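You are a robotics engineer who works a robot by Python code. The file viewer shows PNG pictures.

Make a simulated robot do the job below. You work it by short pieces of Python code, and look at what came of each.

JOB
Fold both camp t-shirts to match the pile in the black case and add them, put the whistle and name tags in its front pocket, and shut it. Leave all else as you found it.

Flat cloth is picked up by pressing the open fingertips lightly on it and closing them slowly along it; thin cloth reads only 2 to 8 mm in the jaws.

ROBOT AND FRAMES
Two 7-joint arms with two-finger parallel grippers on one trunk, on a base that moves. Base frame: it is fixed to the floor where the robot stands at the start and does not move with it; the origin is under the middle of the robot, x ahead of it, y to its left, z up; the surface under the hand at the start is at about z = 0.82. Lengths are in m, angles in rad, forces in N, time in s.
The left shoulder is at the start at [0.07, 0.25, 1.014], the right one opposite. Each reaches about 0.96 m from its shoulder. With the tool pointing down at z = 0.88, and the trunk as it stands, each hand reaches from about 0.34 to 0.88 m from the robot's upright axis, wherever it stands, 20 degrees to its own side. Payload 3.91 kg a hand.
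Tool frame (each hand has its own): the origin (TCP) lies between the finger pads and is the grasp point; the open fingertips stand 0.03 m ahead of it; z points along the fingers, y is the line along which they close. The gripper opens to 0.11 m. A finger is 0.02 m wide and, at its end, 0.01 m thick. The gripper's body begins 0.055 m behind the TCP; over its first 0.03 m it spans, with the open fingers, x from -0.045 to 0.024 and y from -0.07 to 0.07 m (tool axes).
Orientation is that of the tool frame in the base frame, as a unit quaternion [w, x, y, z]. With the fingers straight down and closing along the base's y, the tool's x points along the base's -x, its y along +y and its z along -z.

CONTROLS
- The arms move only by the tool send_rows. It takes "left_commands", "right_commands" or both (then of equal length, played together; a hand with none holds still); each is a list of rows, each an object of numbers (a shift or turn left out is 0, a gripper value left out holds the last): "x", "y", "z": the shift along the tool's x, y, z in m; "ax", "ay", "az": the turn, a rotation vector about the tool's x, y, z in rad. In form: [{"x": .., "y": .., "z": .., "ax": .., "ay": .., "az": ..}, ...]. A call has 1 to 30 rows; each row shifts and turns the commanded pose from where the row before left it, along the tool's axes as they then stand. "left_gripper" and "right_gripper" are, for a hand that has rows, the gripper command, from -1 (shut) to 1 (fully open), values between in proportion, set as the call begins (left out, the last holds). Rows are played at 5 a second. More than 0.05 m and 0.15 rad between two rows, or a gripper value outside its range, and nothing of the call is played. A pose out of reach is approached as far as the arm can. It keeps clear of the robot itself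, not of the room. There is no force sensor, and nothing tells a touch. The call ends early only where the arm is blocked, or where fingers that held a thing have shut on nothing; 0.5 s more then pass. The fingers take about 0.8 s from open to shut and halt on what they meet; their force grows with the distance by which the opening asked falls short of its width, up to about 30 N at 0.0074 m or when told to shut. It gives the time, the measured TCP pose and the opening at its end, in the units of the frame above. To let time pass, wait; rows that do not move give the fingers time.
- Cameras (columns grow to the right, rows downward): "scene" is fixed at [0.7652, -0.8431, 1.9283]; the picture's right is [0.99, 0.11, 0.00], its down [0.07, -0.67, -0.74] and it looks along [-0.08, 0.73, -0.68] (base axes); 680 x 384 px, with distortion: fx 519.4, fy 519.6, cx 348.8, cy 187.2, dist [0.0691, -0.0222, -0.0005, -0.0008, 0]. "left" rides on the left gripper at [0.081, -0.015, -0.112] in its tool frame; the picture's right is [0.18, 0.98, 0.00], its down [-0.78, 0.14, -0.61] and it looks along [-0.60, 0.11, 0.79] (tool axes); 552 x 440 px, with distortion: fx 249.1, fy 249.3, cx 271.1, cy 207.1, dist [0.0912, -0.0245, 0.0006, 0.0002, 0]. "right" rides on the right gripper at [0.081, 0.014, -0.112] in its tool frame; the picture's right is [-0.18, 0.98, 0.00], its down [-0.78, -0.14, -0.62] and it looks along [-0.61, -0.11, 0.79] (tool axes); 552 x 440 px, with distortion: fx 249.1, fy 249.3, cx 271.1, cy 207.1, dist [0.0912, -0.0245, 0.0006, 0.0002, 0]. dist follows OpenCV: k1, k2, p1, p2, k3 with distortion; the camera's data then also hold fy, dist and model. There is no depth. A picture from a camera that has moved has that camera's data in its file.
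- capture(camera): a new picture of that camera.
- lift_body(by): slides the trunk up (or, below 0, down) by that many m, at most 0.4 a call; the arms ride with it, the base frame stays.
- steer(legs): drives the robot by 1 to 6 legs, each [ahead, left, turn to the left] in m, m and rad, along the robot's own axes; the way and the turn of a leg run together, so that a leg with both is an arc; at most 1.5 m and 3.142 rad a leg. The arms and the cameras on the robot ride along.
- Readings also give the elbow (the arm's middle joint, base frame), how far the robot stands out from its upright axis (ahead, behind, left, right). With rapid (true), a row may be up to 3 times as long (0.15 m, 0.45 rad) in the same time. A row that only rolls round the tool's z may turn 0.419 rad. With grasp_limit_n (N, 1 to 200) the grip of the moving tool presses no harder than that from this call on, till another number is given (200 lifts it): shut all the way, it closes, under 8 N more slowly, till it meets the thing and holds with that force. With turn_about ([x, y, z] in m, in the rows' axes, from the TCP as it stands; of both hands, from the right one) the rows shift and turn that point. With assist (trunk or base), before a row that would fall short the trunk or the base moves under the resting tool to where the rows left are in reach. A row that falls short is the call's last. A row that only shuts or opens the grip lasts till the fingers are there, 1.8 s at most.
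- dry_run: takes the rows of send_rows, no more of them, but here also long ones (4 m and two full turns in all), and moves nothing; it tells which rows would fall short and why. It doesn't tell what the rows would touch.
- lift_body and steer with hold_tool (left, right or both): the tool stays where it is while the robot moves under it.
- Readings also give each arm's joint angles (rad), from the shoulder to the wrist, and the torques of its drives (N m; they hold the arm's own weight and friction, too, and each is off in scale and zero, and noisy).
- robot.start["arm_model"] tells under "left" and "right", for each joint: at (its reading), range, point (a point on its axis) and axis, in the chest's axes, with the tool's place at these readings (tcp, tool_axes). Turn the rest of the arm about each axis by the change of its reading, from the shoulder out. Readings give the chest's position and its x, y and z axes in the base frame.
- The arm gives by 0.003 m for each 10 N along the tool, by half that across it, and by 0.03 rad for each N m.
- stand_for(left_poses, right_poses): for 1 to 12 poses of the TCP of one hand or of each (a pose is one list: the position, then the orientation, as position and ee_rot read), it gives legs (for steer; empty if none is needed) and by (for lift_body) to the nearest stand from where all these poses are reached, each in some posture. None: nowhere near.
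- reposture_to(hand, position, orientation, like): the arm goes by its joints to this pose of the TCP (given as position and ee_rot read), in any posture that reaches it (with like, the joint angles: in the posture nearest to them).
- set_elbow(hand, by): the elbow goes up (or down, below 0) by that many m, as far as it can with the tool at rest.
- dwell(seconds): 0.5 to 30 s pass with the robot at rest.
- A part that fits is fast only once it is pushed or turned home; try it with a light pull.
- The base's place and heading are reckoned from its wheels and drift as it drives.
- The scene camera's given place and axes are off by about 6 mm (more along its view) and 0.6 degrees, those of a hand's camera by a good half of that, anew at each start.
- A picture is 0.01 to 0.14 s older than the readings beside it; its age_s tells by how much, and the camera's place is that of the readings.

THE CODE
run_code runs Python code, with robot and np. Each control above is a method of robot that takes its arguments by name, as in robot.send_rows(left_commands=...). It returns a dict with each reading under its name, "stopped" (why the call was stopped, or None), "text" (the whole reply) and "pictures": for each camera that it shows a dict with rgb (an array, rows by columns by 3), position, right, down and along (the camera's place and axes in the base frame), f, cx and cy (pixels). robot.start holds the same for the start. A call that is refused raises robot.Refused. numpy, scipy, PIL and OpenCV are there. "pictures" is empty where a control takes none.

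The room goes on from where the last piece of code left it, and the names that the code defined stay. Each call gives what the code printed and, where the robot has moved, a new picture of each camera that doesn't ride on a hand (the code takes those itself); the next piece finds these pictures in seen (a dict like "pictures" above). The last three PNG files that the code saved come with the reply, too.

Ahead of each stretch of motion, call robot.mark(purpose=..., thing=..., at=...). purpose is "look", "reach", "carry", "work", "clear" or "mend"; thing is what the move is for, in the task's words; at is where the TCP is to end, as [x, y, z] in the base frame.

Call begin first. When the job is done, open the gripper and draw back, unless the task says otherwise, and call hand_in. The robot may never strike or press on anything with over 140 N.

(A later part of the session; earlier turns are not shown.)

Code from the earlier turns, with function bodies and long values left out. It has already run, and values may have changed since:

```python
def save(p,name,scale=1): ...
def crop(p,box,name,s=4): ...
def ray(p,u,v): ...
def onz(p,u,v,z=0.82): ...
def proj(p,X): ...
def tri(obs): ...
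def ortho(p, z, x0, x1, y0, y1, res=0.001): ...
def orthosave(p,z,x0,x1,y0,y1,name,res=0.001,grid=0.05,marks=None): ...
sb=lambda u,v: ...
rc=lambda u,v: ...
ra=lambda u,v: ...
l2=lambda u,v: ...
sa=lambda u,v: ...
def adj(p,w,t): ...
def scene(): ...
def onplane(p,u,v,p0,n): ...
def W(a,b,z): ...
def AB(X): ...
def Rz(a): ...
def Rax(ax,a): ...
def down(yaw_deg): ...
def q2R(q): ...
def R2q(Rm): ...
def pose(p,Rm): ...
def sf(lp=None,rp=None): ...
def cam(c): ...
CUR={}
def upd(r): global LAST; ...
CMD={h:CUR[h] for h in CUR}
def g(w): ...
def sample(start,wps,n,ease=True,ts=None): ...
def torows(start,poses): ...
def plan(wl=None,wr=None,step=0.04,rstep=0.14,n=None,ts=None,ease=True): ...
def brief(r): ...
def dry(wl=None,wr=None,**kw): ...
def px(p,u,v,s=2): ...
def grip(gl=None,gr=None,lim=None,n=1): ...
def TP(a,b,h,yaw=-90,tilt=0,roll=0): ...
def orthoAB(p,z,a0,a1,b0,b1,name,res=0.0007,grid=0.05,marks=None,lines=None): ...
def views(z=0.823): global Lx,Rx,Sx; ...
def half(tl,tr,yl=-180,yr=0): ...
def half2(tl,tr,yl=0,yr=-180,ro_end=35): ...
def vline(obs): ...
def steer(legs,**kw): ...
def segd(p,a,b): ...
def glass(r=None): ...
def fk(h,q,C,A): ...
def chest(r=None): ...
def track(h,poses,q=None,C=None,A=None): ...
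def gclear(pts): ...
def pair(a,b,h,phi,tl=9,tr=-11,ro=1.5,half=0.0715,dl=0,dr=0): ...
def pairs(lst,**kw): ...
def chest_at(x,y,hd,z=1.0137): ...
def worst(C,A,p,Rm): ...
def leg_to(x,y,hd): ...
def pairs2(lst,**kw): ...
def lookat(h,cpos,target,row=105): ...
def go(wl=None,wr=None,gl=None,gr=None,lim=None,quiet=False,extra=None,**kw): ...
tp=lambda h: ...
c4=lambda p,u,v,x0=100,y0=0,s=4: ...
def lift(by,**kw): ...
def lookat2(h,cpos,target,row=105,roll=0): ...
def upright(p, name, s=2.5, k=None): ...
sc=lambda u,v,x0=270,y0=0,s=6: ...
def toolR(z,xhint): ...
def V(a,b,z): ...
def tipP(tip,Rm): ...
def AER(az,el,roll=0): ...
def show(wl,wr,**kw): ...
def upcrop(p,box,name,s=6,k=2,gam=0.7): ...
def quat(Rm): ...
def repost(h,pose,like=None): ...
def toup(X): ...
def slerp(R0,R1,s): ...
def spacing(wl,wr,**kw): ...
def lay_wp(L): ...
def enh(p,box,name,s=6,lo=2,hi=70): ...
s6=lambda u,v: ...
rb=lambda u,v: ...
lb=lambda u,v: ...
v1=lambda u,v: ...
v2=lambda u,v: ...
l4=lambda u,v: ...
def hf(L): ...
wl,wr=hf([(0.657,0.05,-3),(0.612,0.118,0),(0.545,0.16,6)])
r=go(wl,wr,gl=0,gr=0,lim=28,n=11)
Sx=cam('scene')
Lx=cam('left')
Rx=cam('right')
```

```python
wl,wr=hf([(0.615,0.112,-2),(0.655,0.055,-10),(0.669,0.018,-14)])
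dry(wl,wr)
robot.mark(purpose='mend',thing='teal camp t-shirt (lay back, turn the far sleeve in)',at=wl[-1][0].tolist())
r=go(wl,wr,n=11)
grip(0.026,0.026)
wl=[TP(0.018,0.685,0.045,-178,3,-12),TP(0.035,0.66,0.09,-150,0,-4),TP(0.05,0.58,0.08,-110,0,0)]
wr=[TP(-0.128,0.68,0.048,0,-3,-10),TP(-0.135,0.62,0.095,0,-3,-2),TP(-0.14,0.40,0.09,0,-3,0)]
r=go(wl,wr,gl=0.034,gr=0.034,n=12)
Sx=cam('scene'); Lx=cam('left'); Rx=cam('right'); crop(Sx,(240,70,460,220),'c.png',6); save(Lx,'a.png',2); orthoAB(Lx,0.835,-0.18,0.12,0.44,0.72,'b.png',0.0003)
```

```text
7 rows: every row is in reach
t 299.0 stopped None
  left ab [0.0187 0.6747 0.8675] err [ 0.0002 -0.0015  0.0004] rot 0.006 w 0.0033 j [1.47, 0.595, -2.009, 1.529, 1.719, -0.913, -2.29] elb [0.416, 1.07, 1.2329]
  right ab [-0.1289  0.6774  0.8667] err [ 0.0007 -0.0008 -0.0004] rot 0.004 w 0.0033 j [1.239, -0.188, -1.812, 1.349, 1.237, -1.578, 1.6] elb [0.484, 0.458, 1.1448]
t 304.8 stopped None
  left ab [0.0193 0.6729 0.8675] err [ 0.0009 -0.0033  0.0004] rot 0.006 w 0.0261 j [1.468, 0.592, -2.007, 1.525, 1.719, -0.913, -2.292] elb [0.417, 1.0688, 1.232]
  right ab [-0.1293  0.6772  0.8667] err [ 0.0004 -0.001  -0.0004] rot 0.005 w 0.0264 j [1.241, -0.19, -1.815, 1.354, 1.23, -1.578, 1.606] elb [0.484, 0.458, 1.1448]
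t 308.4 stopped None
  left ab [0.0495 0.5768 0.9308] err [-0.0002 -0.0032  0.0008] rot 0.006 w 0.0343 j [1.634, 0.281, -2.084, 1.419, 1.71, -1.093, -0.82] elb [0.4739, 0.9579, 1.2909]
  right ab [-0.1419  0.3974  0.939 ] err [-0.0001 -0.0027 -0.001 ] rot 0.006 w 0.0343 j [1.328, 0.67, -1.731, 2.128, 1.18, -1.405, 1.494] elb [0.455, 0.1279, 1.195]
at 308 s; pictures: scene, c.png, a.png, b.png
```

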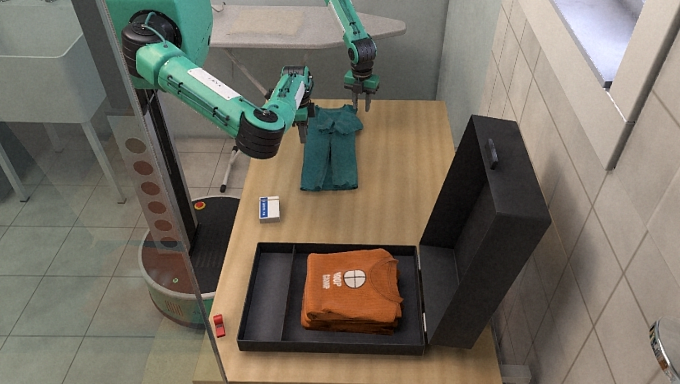

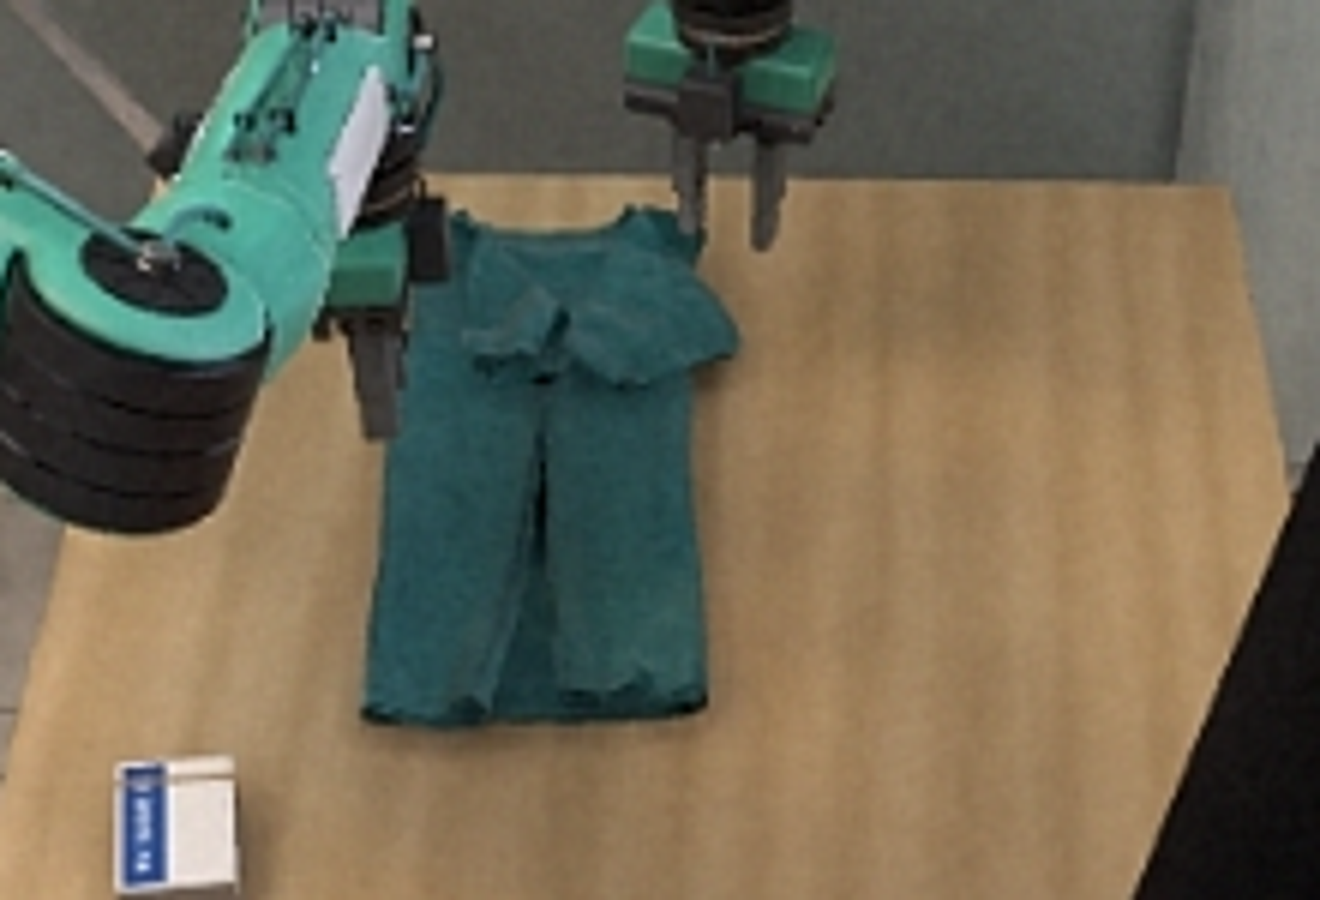

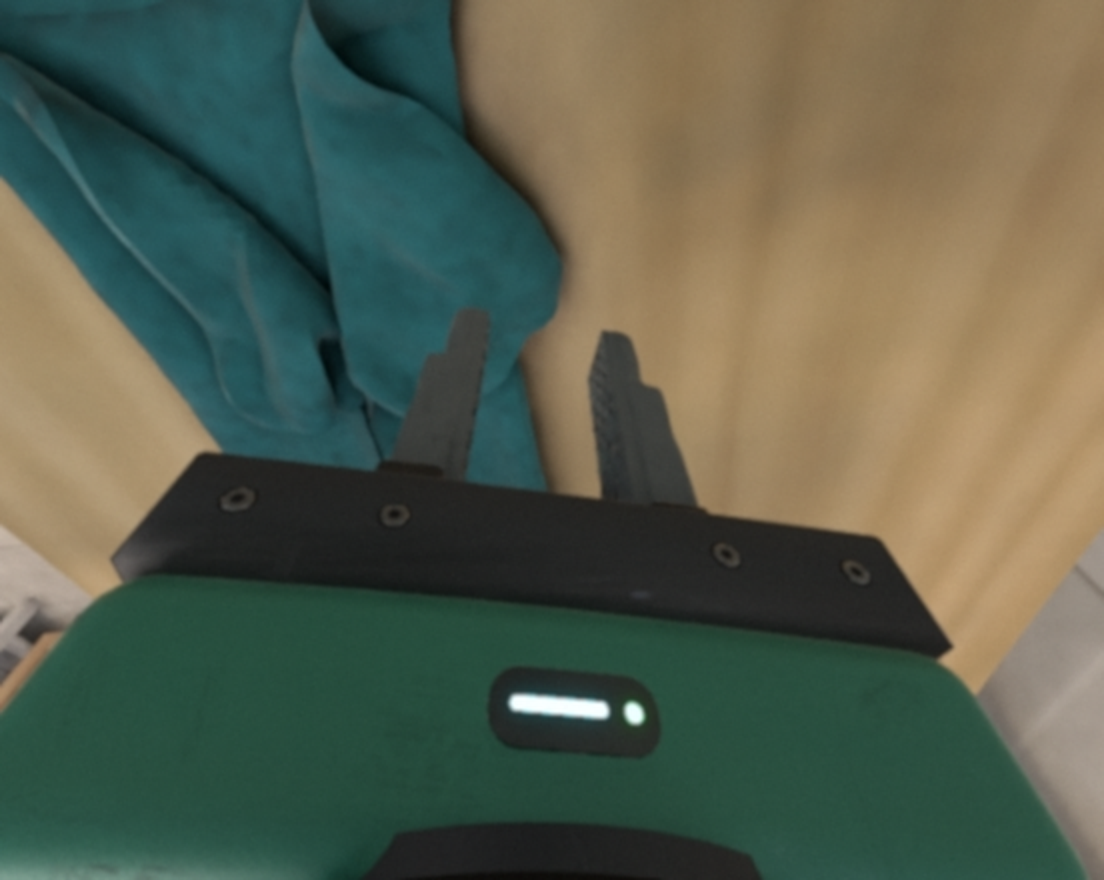

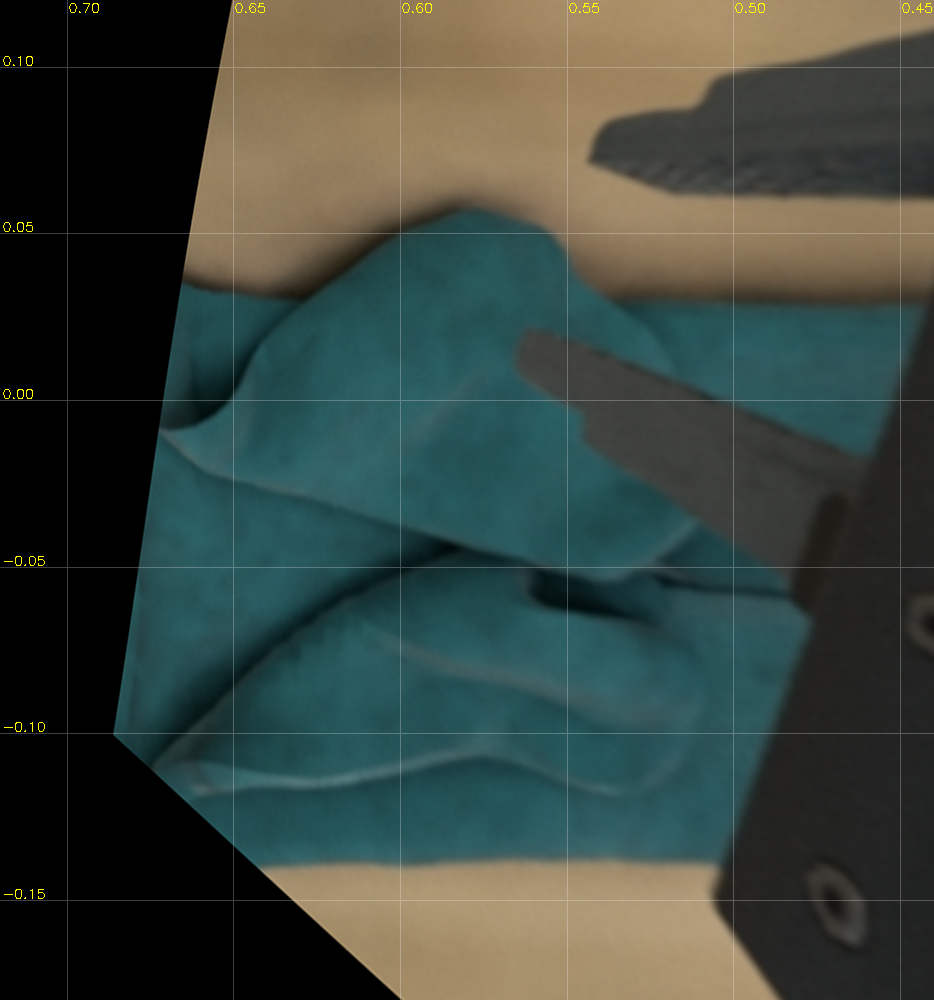

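```python
robot.mark(purpose='mend',thing='teal camp t-shirt (far sleeve inside the edge)',at=TP(0.003,0.57,0.036,-180)[0].tolist())
r=go([TP(0.05,0.58,0.06,-150,0,0),TP(0.048,0.58,0.035,-178,0,0),TP(0.047,0.58,0.0025,-180,0,0)],[TP(-0.135,0.33,0.08,0,-3,0),TP(-0.131,0.285,0.07,0,-3,0),TP(-0.13,0.27,0.06,0,-3,0)],gl=0.06,n=10)
grip(0,None,lim=12)
Lx=cam('left'); save(Lx,'a.png',2)
```

```text
t 312.3 stopped None
  left ab [0.0471 0.5769 0.8535] err [ 0.0004 -0.0031  0.001 ] rot 0.007 w 0.0601 j [1.494, 0.248, -2.091, 1.321, 1.63, -1.035, -2.053] elb [0.4759, 0.946, 1.2359]
  right ab [-0.1308  0.2685  0.9086] err [ 0.0008 -0.0014 -0.0014] rot 0.007 w 0.0343 j [1.302, 0.983, -1.773, 2.121, 1.15, -1.271, 1.204] elb [0.3741, 0.0341, 1.2079]
t 315.9 stopped None
  left ab [0.0472 0.577  0.8535] err [ 0.0005 -0.003   0.001 ] rot 0.006 w 0.0043 j [1.492, 0.251, -2.086, 1.323, 1.625, -1.035, -2.053] elb [0.4751, 0.947, 1.2352]
  right ab [-0.1308  0.2683  0.9087] err [ 0.0009 -0.0016 -0.0013] rot 0.007 w 0.0343 j [1.302, 0.983, -1.773, 2.121, 1.15, -1.271, 1.204] elb [0.3739, 0.033, 1.2079]
at 316 s; pictures: scene, a.png
```

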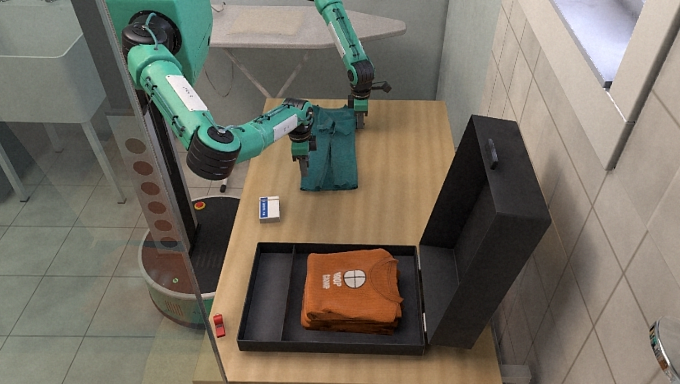

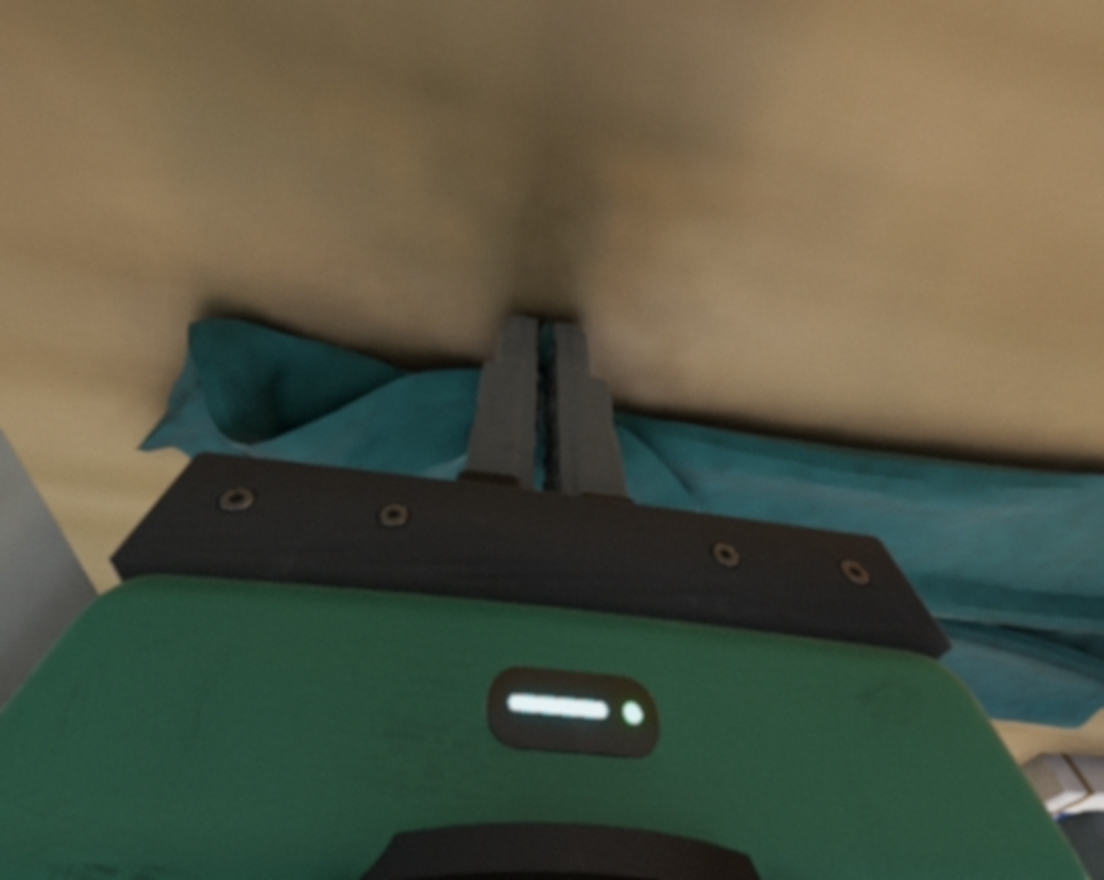

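```python
wl=[TP(0.035,0.58,0.05,-180,0,0),TP(-0.012,0.58,0.094,-180,0,0),TP(-0.068,0.578,0.092,-180,0,0),TP(-0.045,0.573,0.062,-180,6,0),TP(-0.002,0.57,0.034,-180,16,0)]
r=go(wl,None,gl=0,lim=20,n=14)
Sx=cam('scene'); Lx=cam('left'); crop(Sx,(240,70,460,220),'c.png',6); save(Lx,'a.png',2)
```

```text
t 319.3 stopped None
  left ab [0.0061 0.5667 0.8837] err [ 0.0001 -0.0033  0.0009] rot 0.007 w 0.004 j [1.482, 0.25, -2.005, 1.3, 1.861, -1.25, -2.168] elb [0.4749, 0.9458, 1.2341]
  right ab [-0.1313  0.2686  0.909 ] err [ 0.0003 -0.0013 -0.001 ] rot 0.009 w 0.0343 j [1.3, 0.983, -1.775, 2.121, 1.147, -1.269, 1.206] elb [0.3739, 0.034, 1.2091]
at 319 s; pictures: scene, c.png, a.png
```

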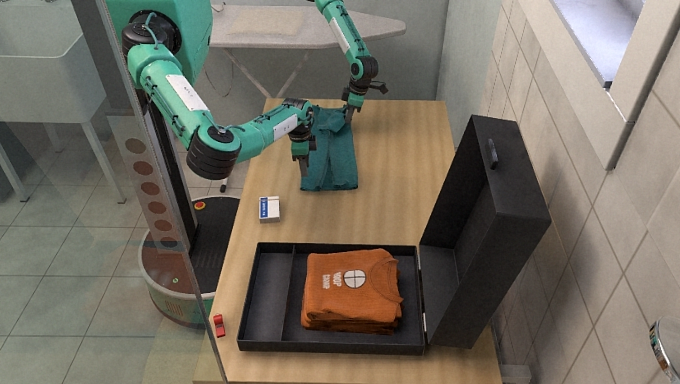

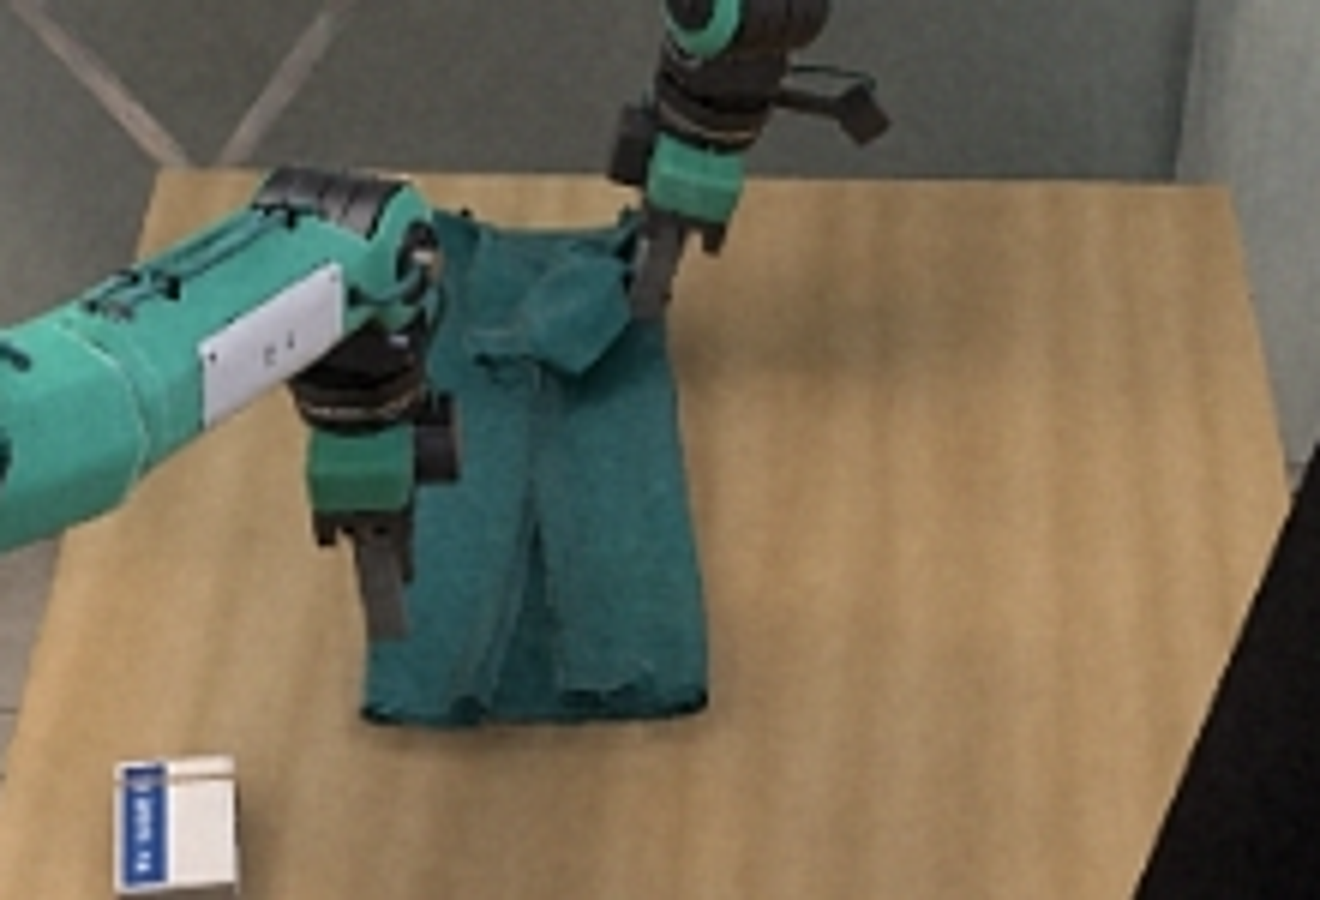

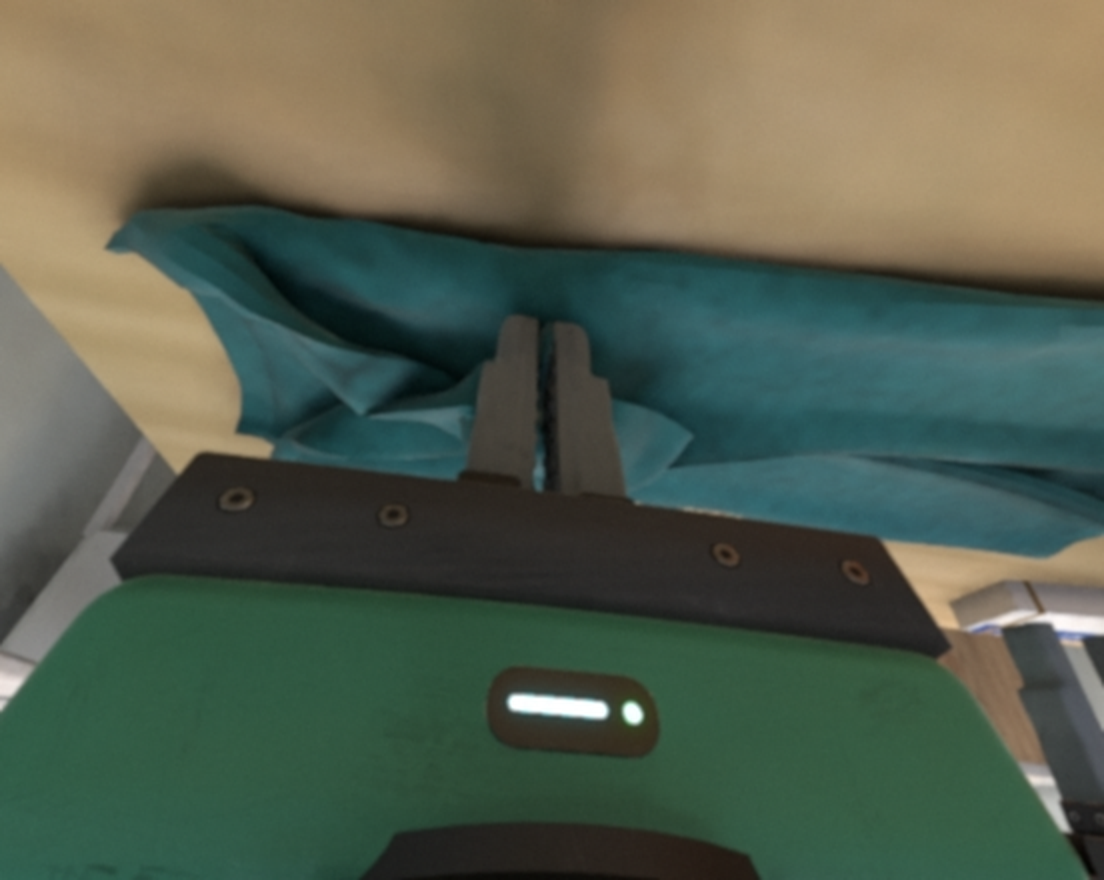

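```python
wl=[TP(0.01,0.582,0.085,-180,10,0),TP(0.065,0.597,0.115,-180,2,0),TP(0.135,0.603,0.082,-180,-4,0)]
wr=[TP(-0.13,0.36,0.09,0,-3,0),TP(-0.118,0.48,0.095,0,-3,0),TP(-0.11,0.55,0.085,0,-3,0)]
dry(wl,wr)
robot.mark(purpose='mend',thing='teal camp t-shirt (lay both sleeves flat again)',at=wr[-1][0].tolist())
r=go(wl,wr,gr=0.045,n=12)
Sx=cam('scene'); Lx=cam('left'); Rx=cam('right'); crop(Sx,(240,70,460,220),'c.png',6); enh(Rx,(120,0,440,250),'a.png',4); orthoAB(Rx,0.84,-0.2,0.1,0.44,0.72,'b.png',0.0003)
```

```text
9 rows: every row is in reach
t 322.9 stopped None
  left ab [0.133  0.6007 0.9323] err [ 0.0003 -0.0023  0.0004] rot 0.006 w 0.004 j [1.564, 0.25, -2.005, 1.145, 1.689, -1.133, -2.246] elb [0.477, 0.946, 1.2661]
  right ab [-0.1109  0.5477  0.9345] err [ 0.0009 -0.0023 -0.0005] rot 0.006 w 0.0455 j [1.318, 0.271, -1.696, 1.827, 1.225, -1.445, 1.583] elb [0.508, 0.2769, 1.1769]
at 323 s; pictures: scene, c.png, a.png, b.png
```

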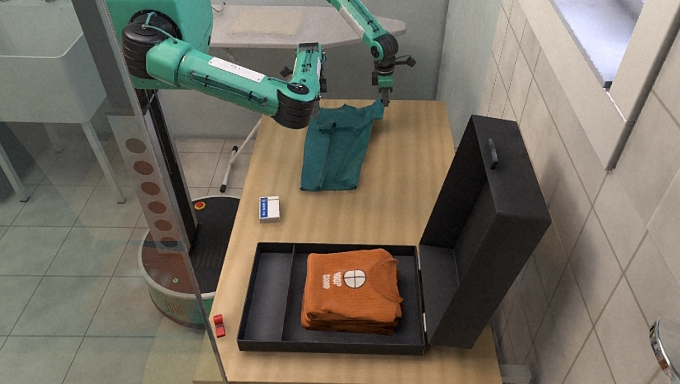

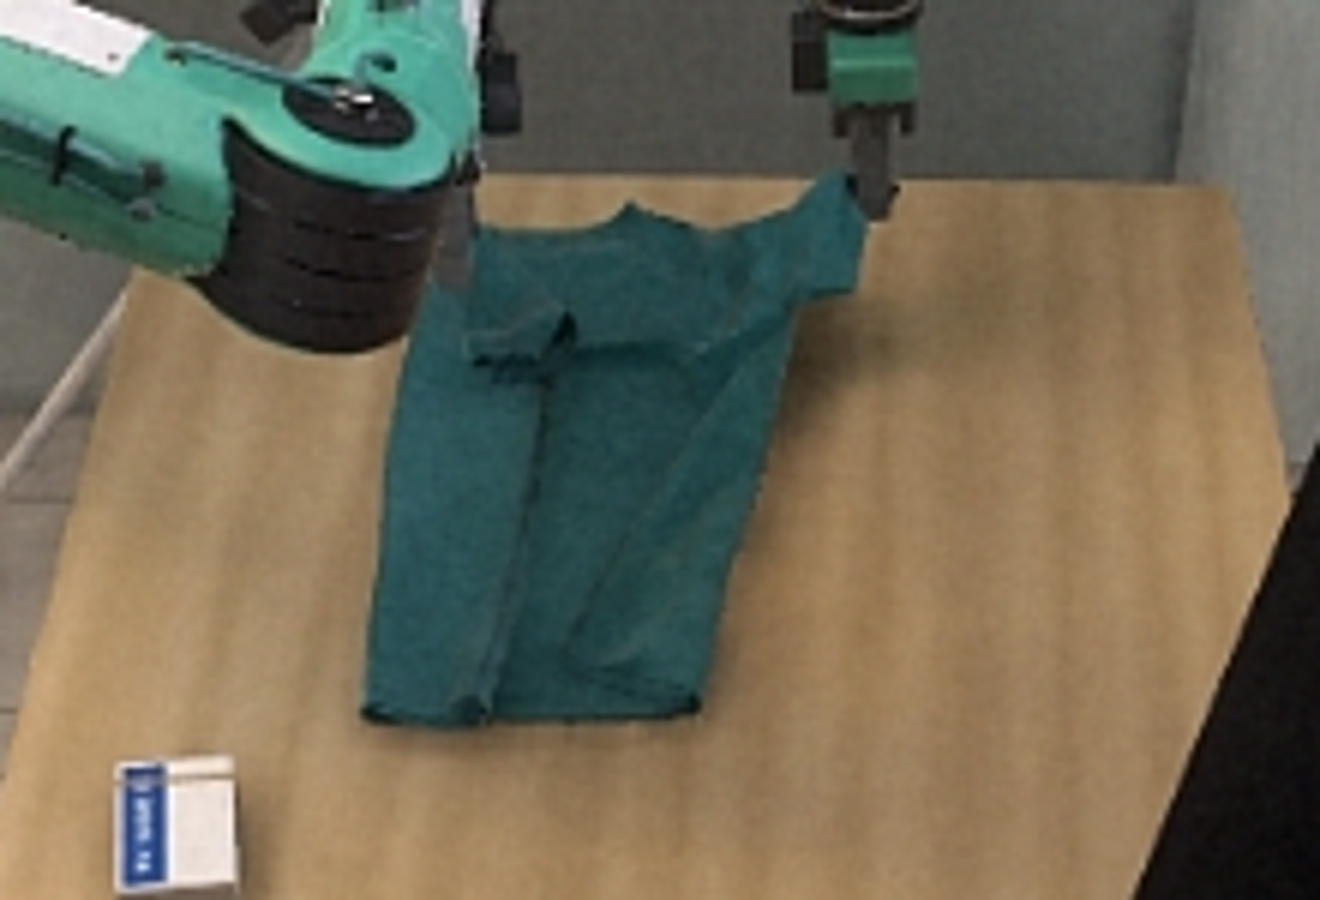

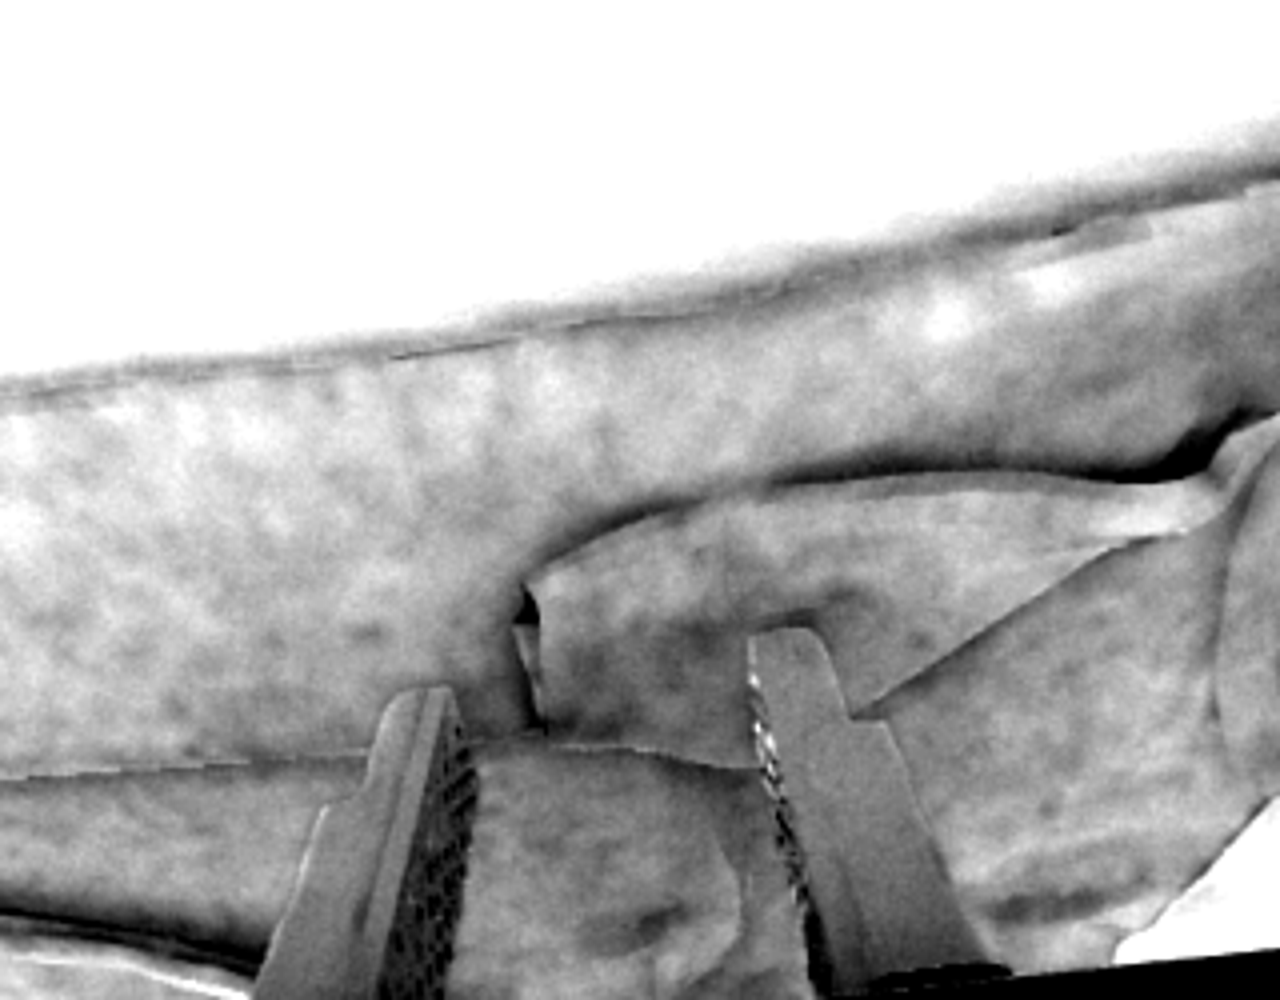

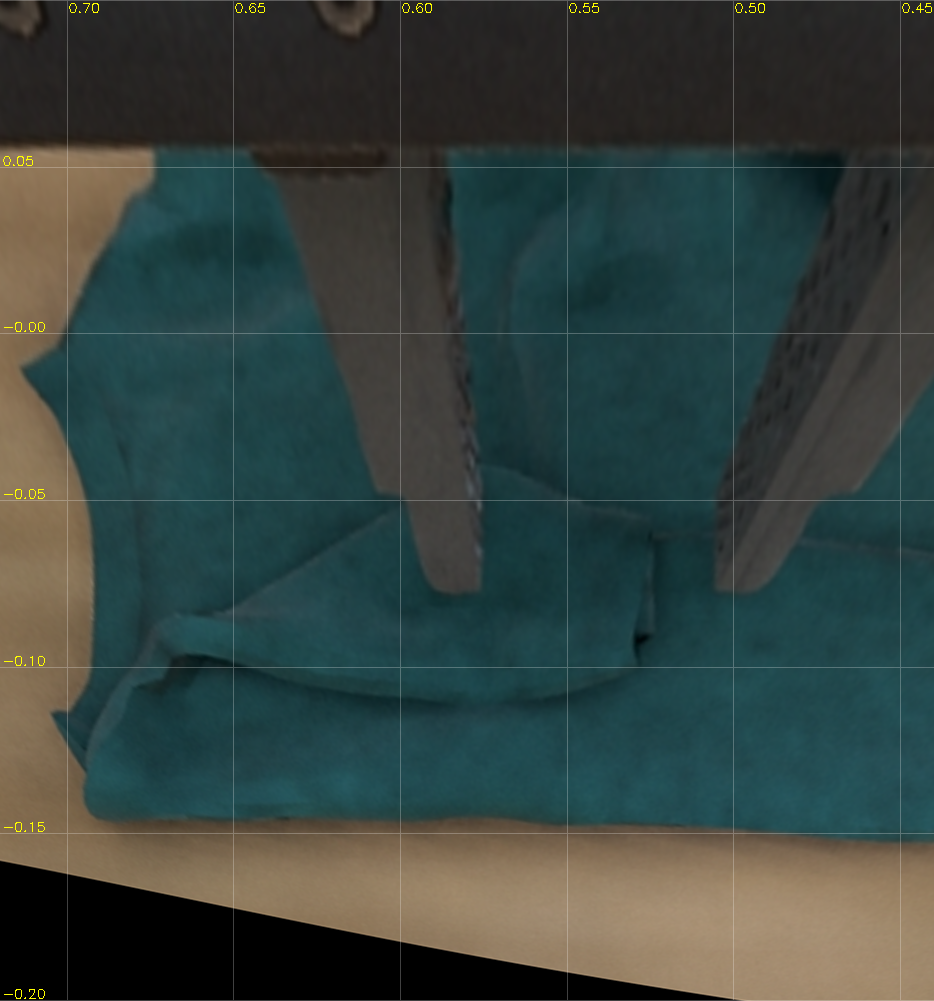

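```python
r4=lambda u,v:(Rx,120+(u+.5)/4-.5,(v+.5)/4-.5)
for nm,a_,b_ in (('top corner',r4(527,583),s6(470,360)),('low',r4(515,625),s6(490,378)),('cuff in',r4(545,735),s6(545,360)),('hinge',r4(760,770),s6(570,315))):
    X,res=tri([a_,b_]); print(nm,AB(X),res)
crop(Sx,(310,112,345,142),'b.png',24); crop(Rx,(220,110,340,210),'a.png',9)
```

```text
top corner [-0.1079  0.5291  0.8472] [0.0048, 0.0048]
low [-0.0955  0.5228  0.8398] [0.0055, 0.0055]
cuff in [-0.0668  0.5257  0.8489] [0.0015, 0.0015]
hinge [-0.0522  0.5729  0.8508] [0.0048, 0.0048]
at 323 s; pictures: b.png, a.png
```

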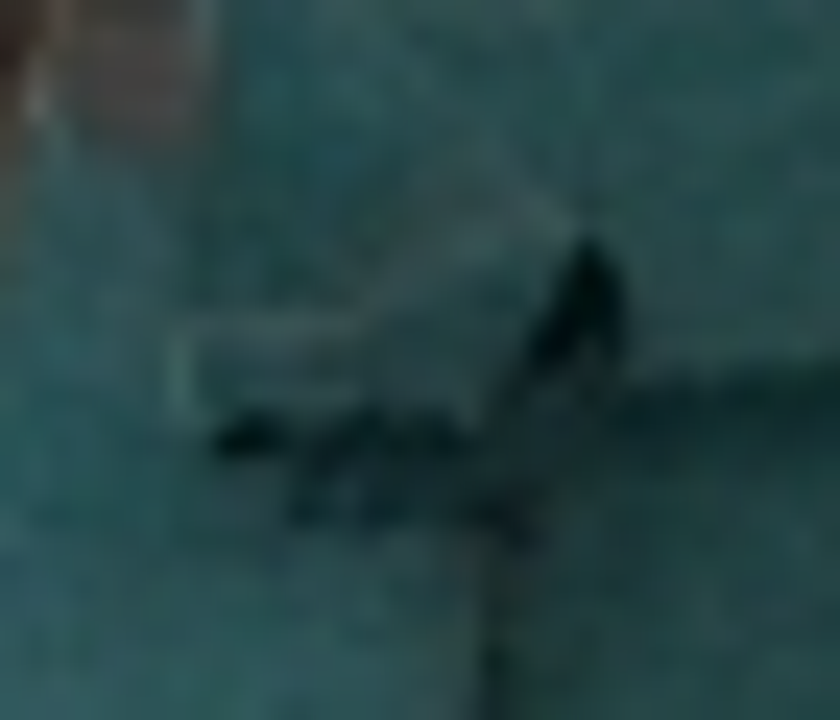

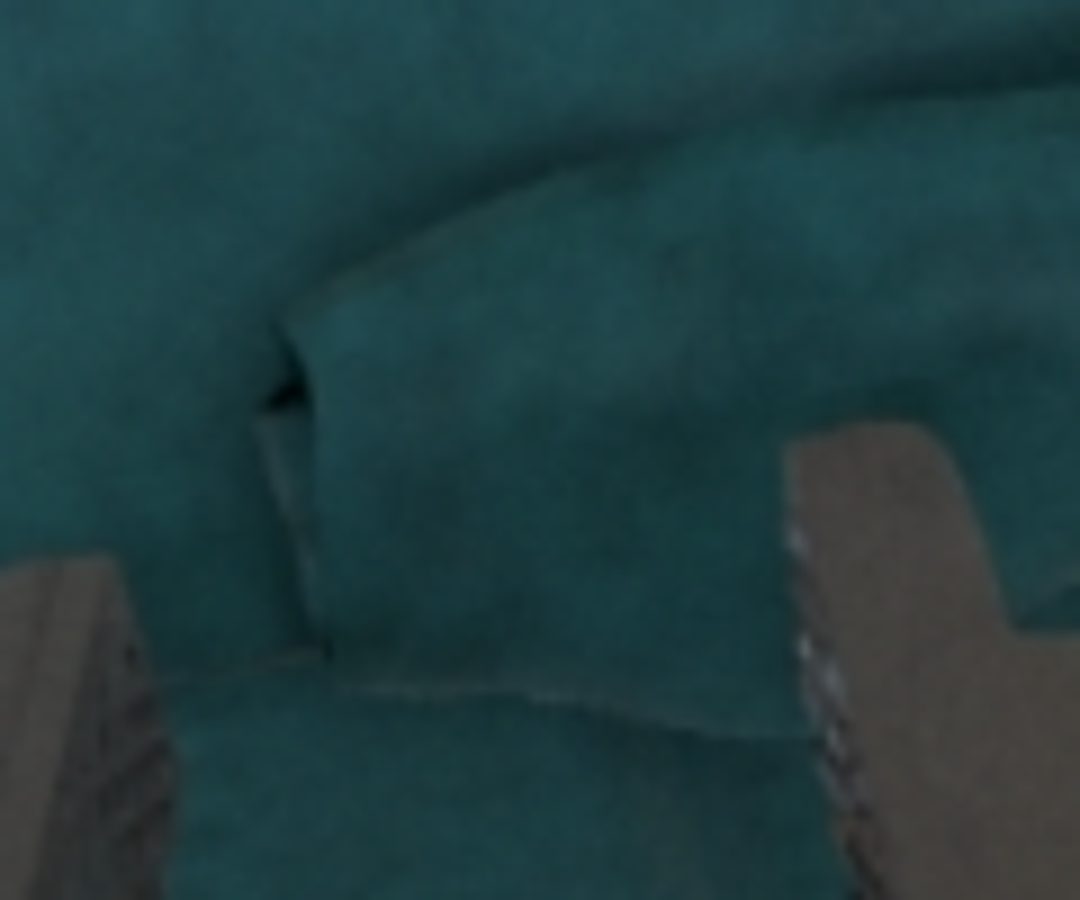

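```python
wr=[TP(-0.105,0.553,0.055,-35,-2,0),TP(-0.104,0.554,0.0185,-52,0,0)]
dry(None,wr)
r=go(None,wr,gr=0.034,n=8)
grip(None,0,lim=20)
r=go(None,[TP(-0.097,0.562,0.05,-48,0,0),TP(-0.075,0.583,0.088,-35,0,0)],n=6)
Sx=cam('scene'); Lx=cam('left'); Rx=cam('right'); crop(Sx,(240,70,460,220),'c.png',6); save(Rx,'a.png',2)
```

```text
8 rows: every row is in reach
t 325.0 stopped None
  left ab [0.1331 0.6009 0.9324] err [ 0.0003 -0.0021  0.0005] rot 0.006 w 0.004 j [1.573, 0.246, -2.023, 1.145, 1.707, -1.122, -2.248] elb [0.478, 0.944, 1.269]
  right ab [-0.1036  0.5523  0.8682] err [ 0.0005 -0.0016 -0.0003] rot 0.003 w 0.0343 j [1.143, 0.246, -1.641, 1.686, 1.133, -1.456, 2.375] elb [0.4862, 0.2852, 1.1121]
t 326.8 stopped None
  left ab [0.1332 0.6009 0.9323] err [ 0.0004 -0.0021  0.0004] rot 0.006 w 0.004 j [1.573, 0.246, -2.023, 1.145, 1.707, -1.122, -2.248] elb [0.478, 0.944, 1.269]
  right ab [-0.1036  0.5524  0.8684] err [ 0.0005 -0.0015 -0.0001] rot 0.008 w 0.0023 j [1.141, 0.25, -1.637, 1.691, 1.129, -1.449, 2.374] elb [0.4859, 0.2838, 1.112]
t 328.5 stopped None
  left ab [0.1332 0.601  0.9323] err [ 0.0004 -0.002   0.0004] rot 0.006 w 0.004 j [1.573, 0.246, -2.023, 1.145, 1.705, -1.121, -2.248] elb [0.478, 0.944, 1.269]
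  right ab [-0.0746  0.5809  0.9376] err [ 0.0005 -0.002  -0.0004] rot 0.003 w 0.0026 j [1.262, 0.18, -1.59, 1.635, 1.257, -1.515, 2.066] elb [0.5061, 0.3131, 1.1561]
at 329 s; pictures: scene, c.png, a.png
```

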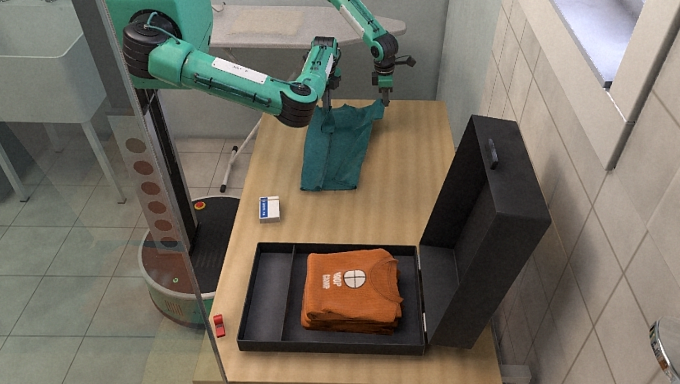

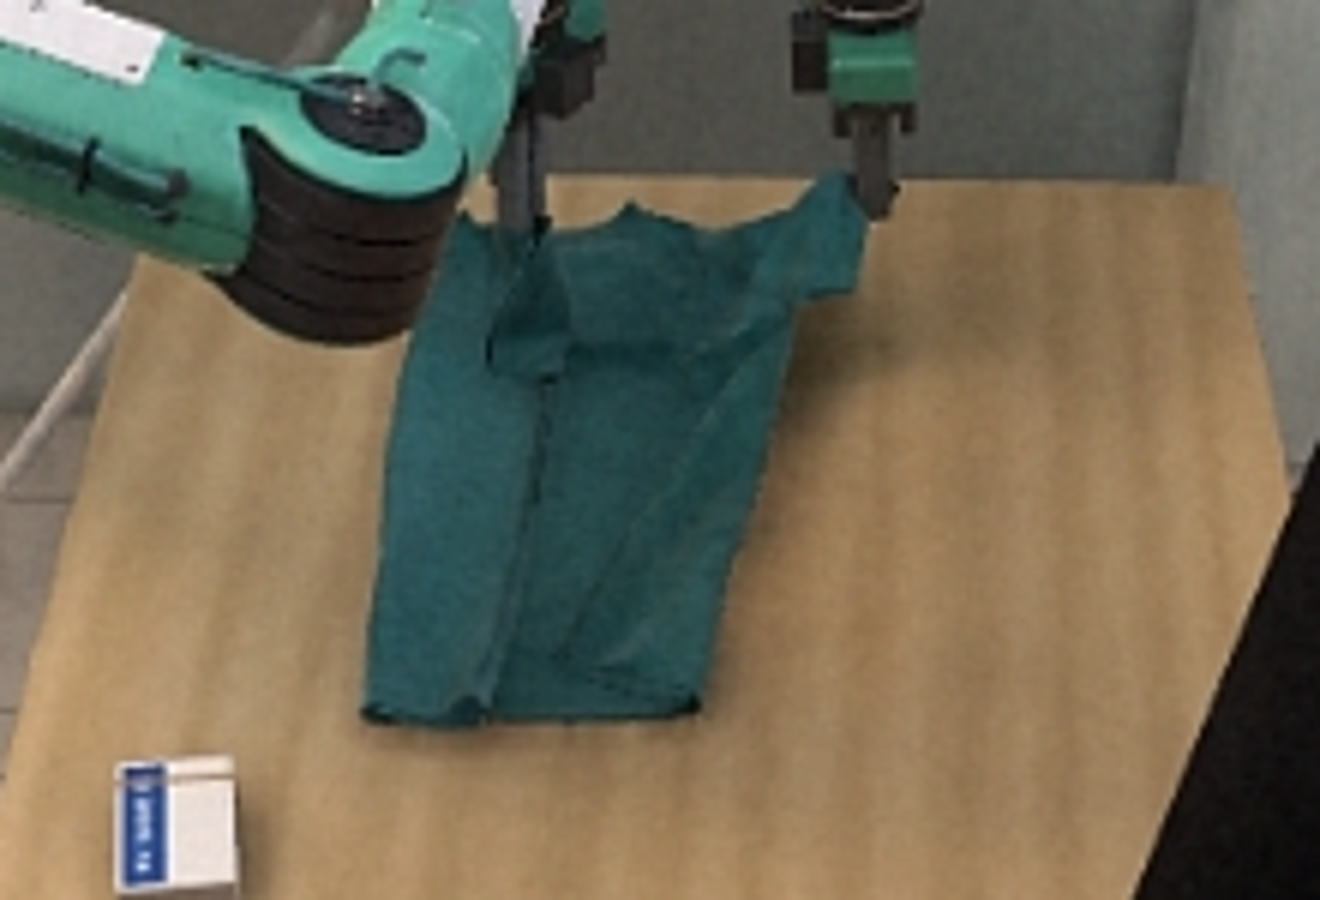

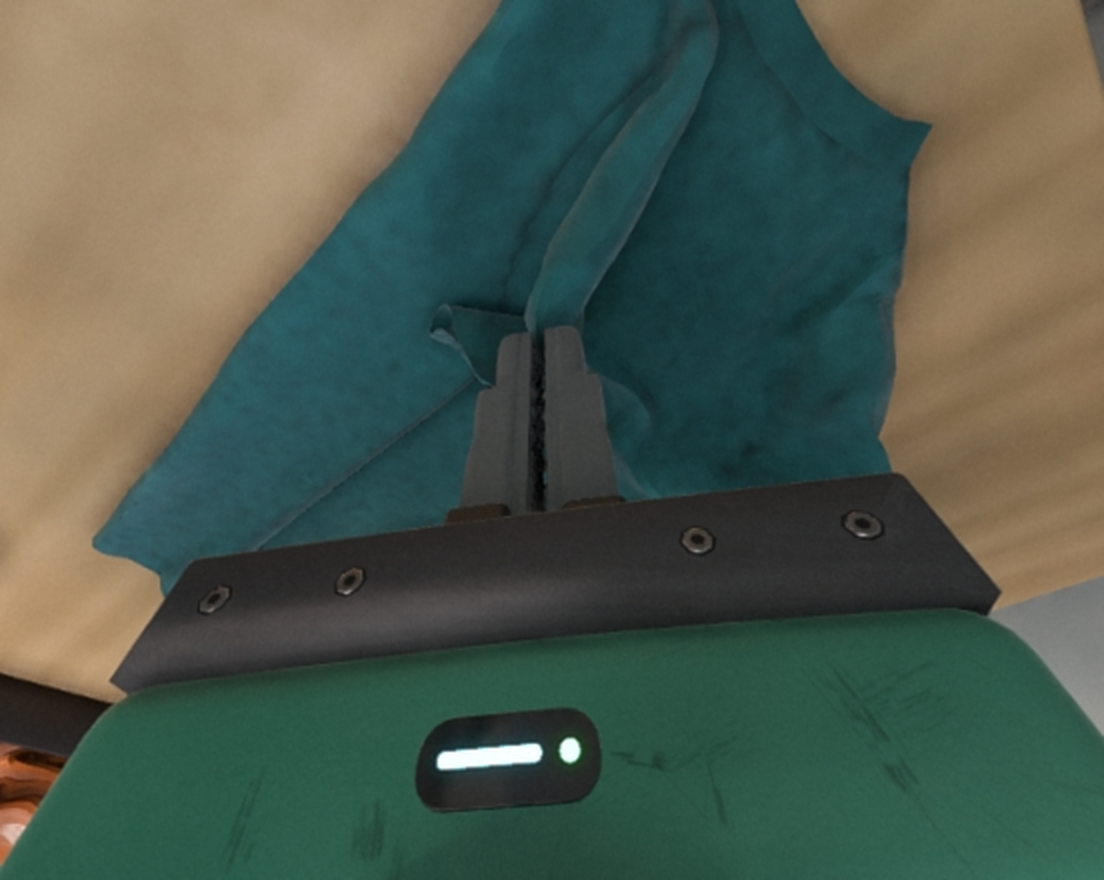

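```python
r=go(None,[TP(-0.04,0.602,0.083,-18,5,0),TP(-0.003,0.611,0.027,0,12,0)],n=8)
Sx=cam('scene'); Rx=cam('right'); crop(Sx,(240,70,460,220),'c.png',6); save(Rx,'a.png',2)
```

```text
STOPPED/SHORT ['right hand out of reach, approached as far as the arm can: row 8 (row 8: the arm would meet the other arm; short by 0.004 m and 0.017 rad)']
t 330.8 stopped None
  left ab [0.1331 0.6011 0.9324] err [ 0.0003 -0.0019  0.0005] rot 0.006 w 0.004 j [1.573, 0.246, -2.023, 1.147, 1.705, -1.121, -2.246] elb [0.4782, 0.9451, 1.269]
  right ab [0.0018 0.6097 0.88  ] err [0. 0. 0.] rot 0.000 w 0.0026 j [1.22, -0.009, -1.587, 1.082, 1.442, -1.485, 1.103] elb [0.498, 0.388, 1.1389]
at 331 s; pictures: scene, c.png, a.png
```

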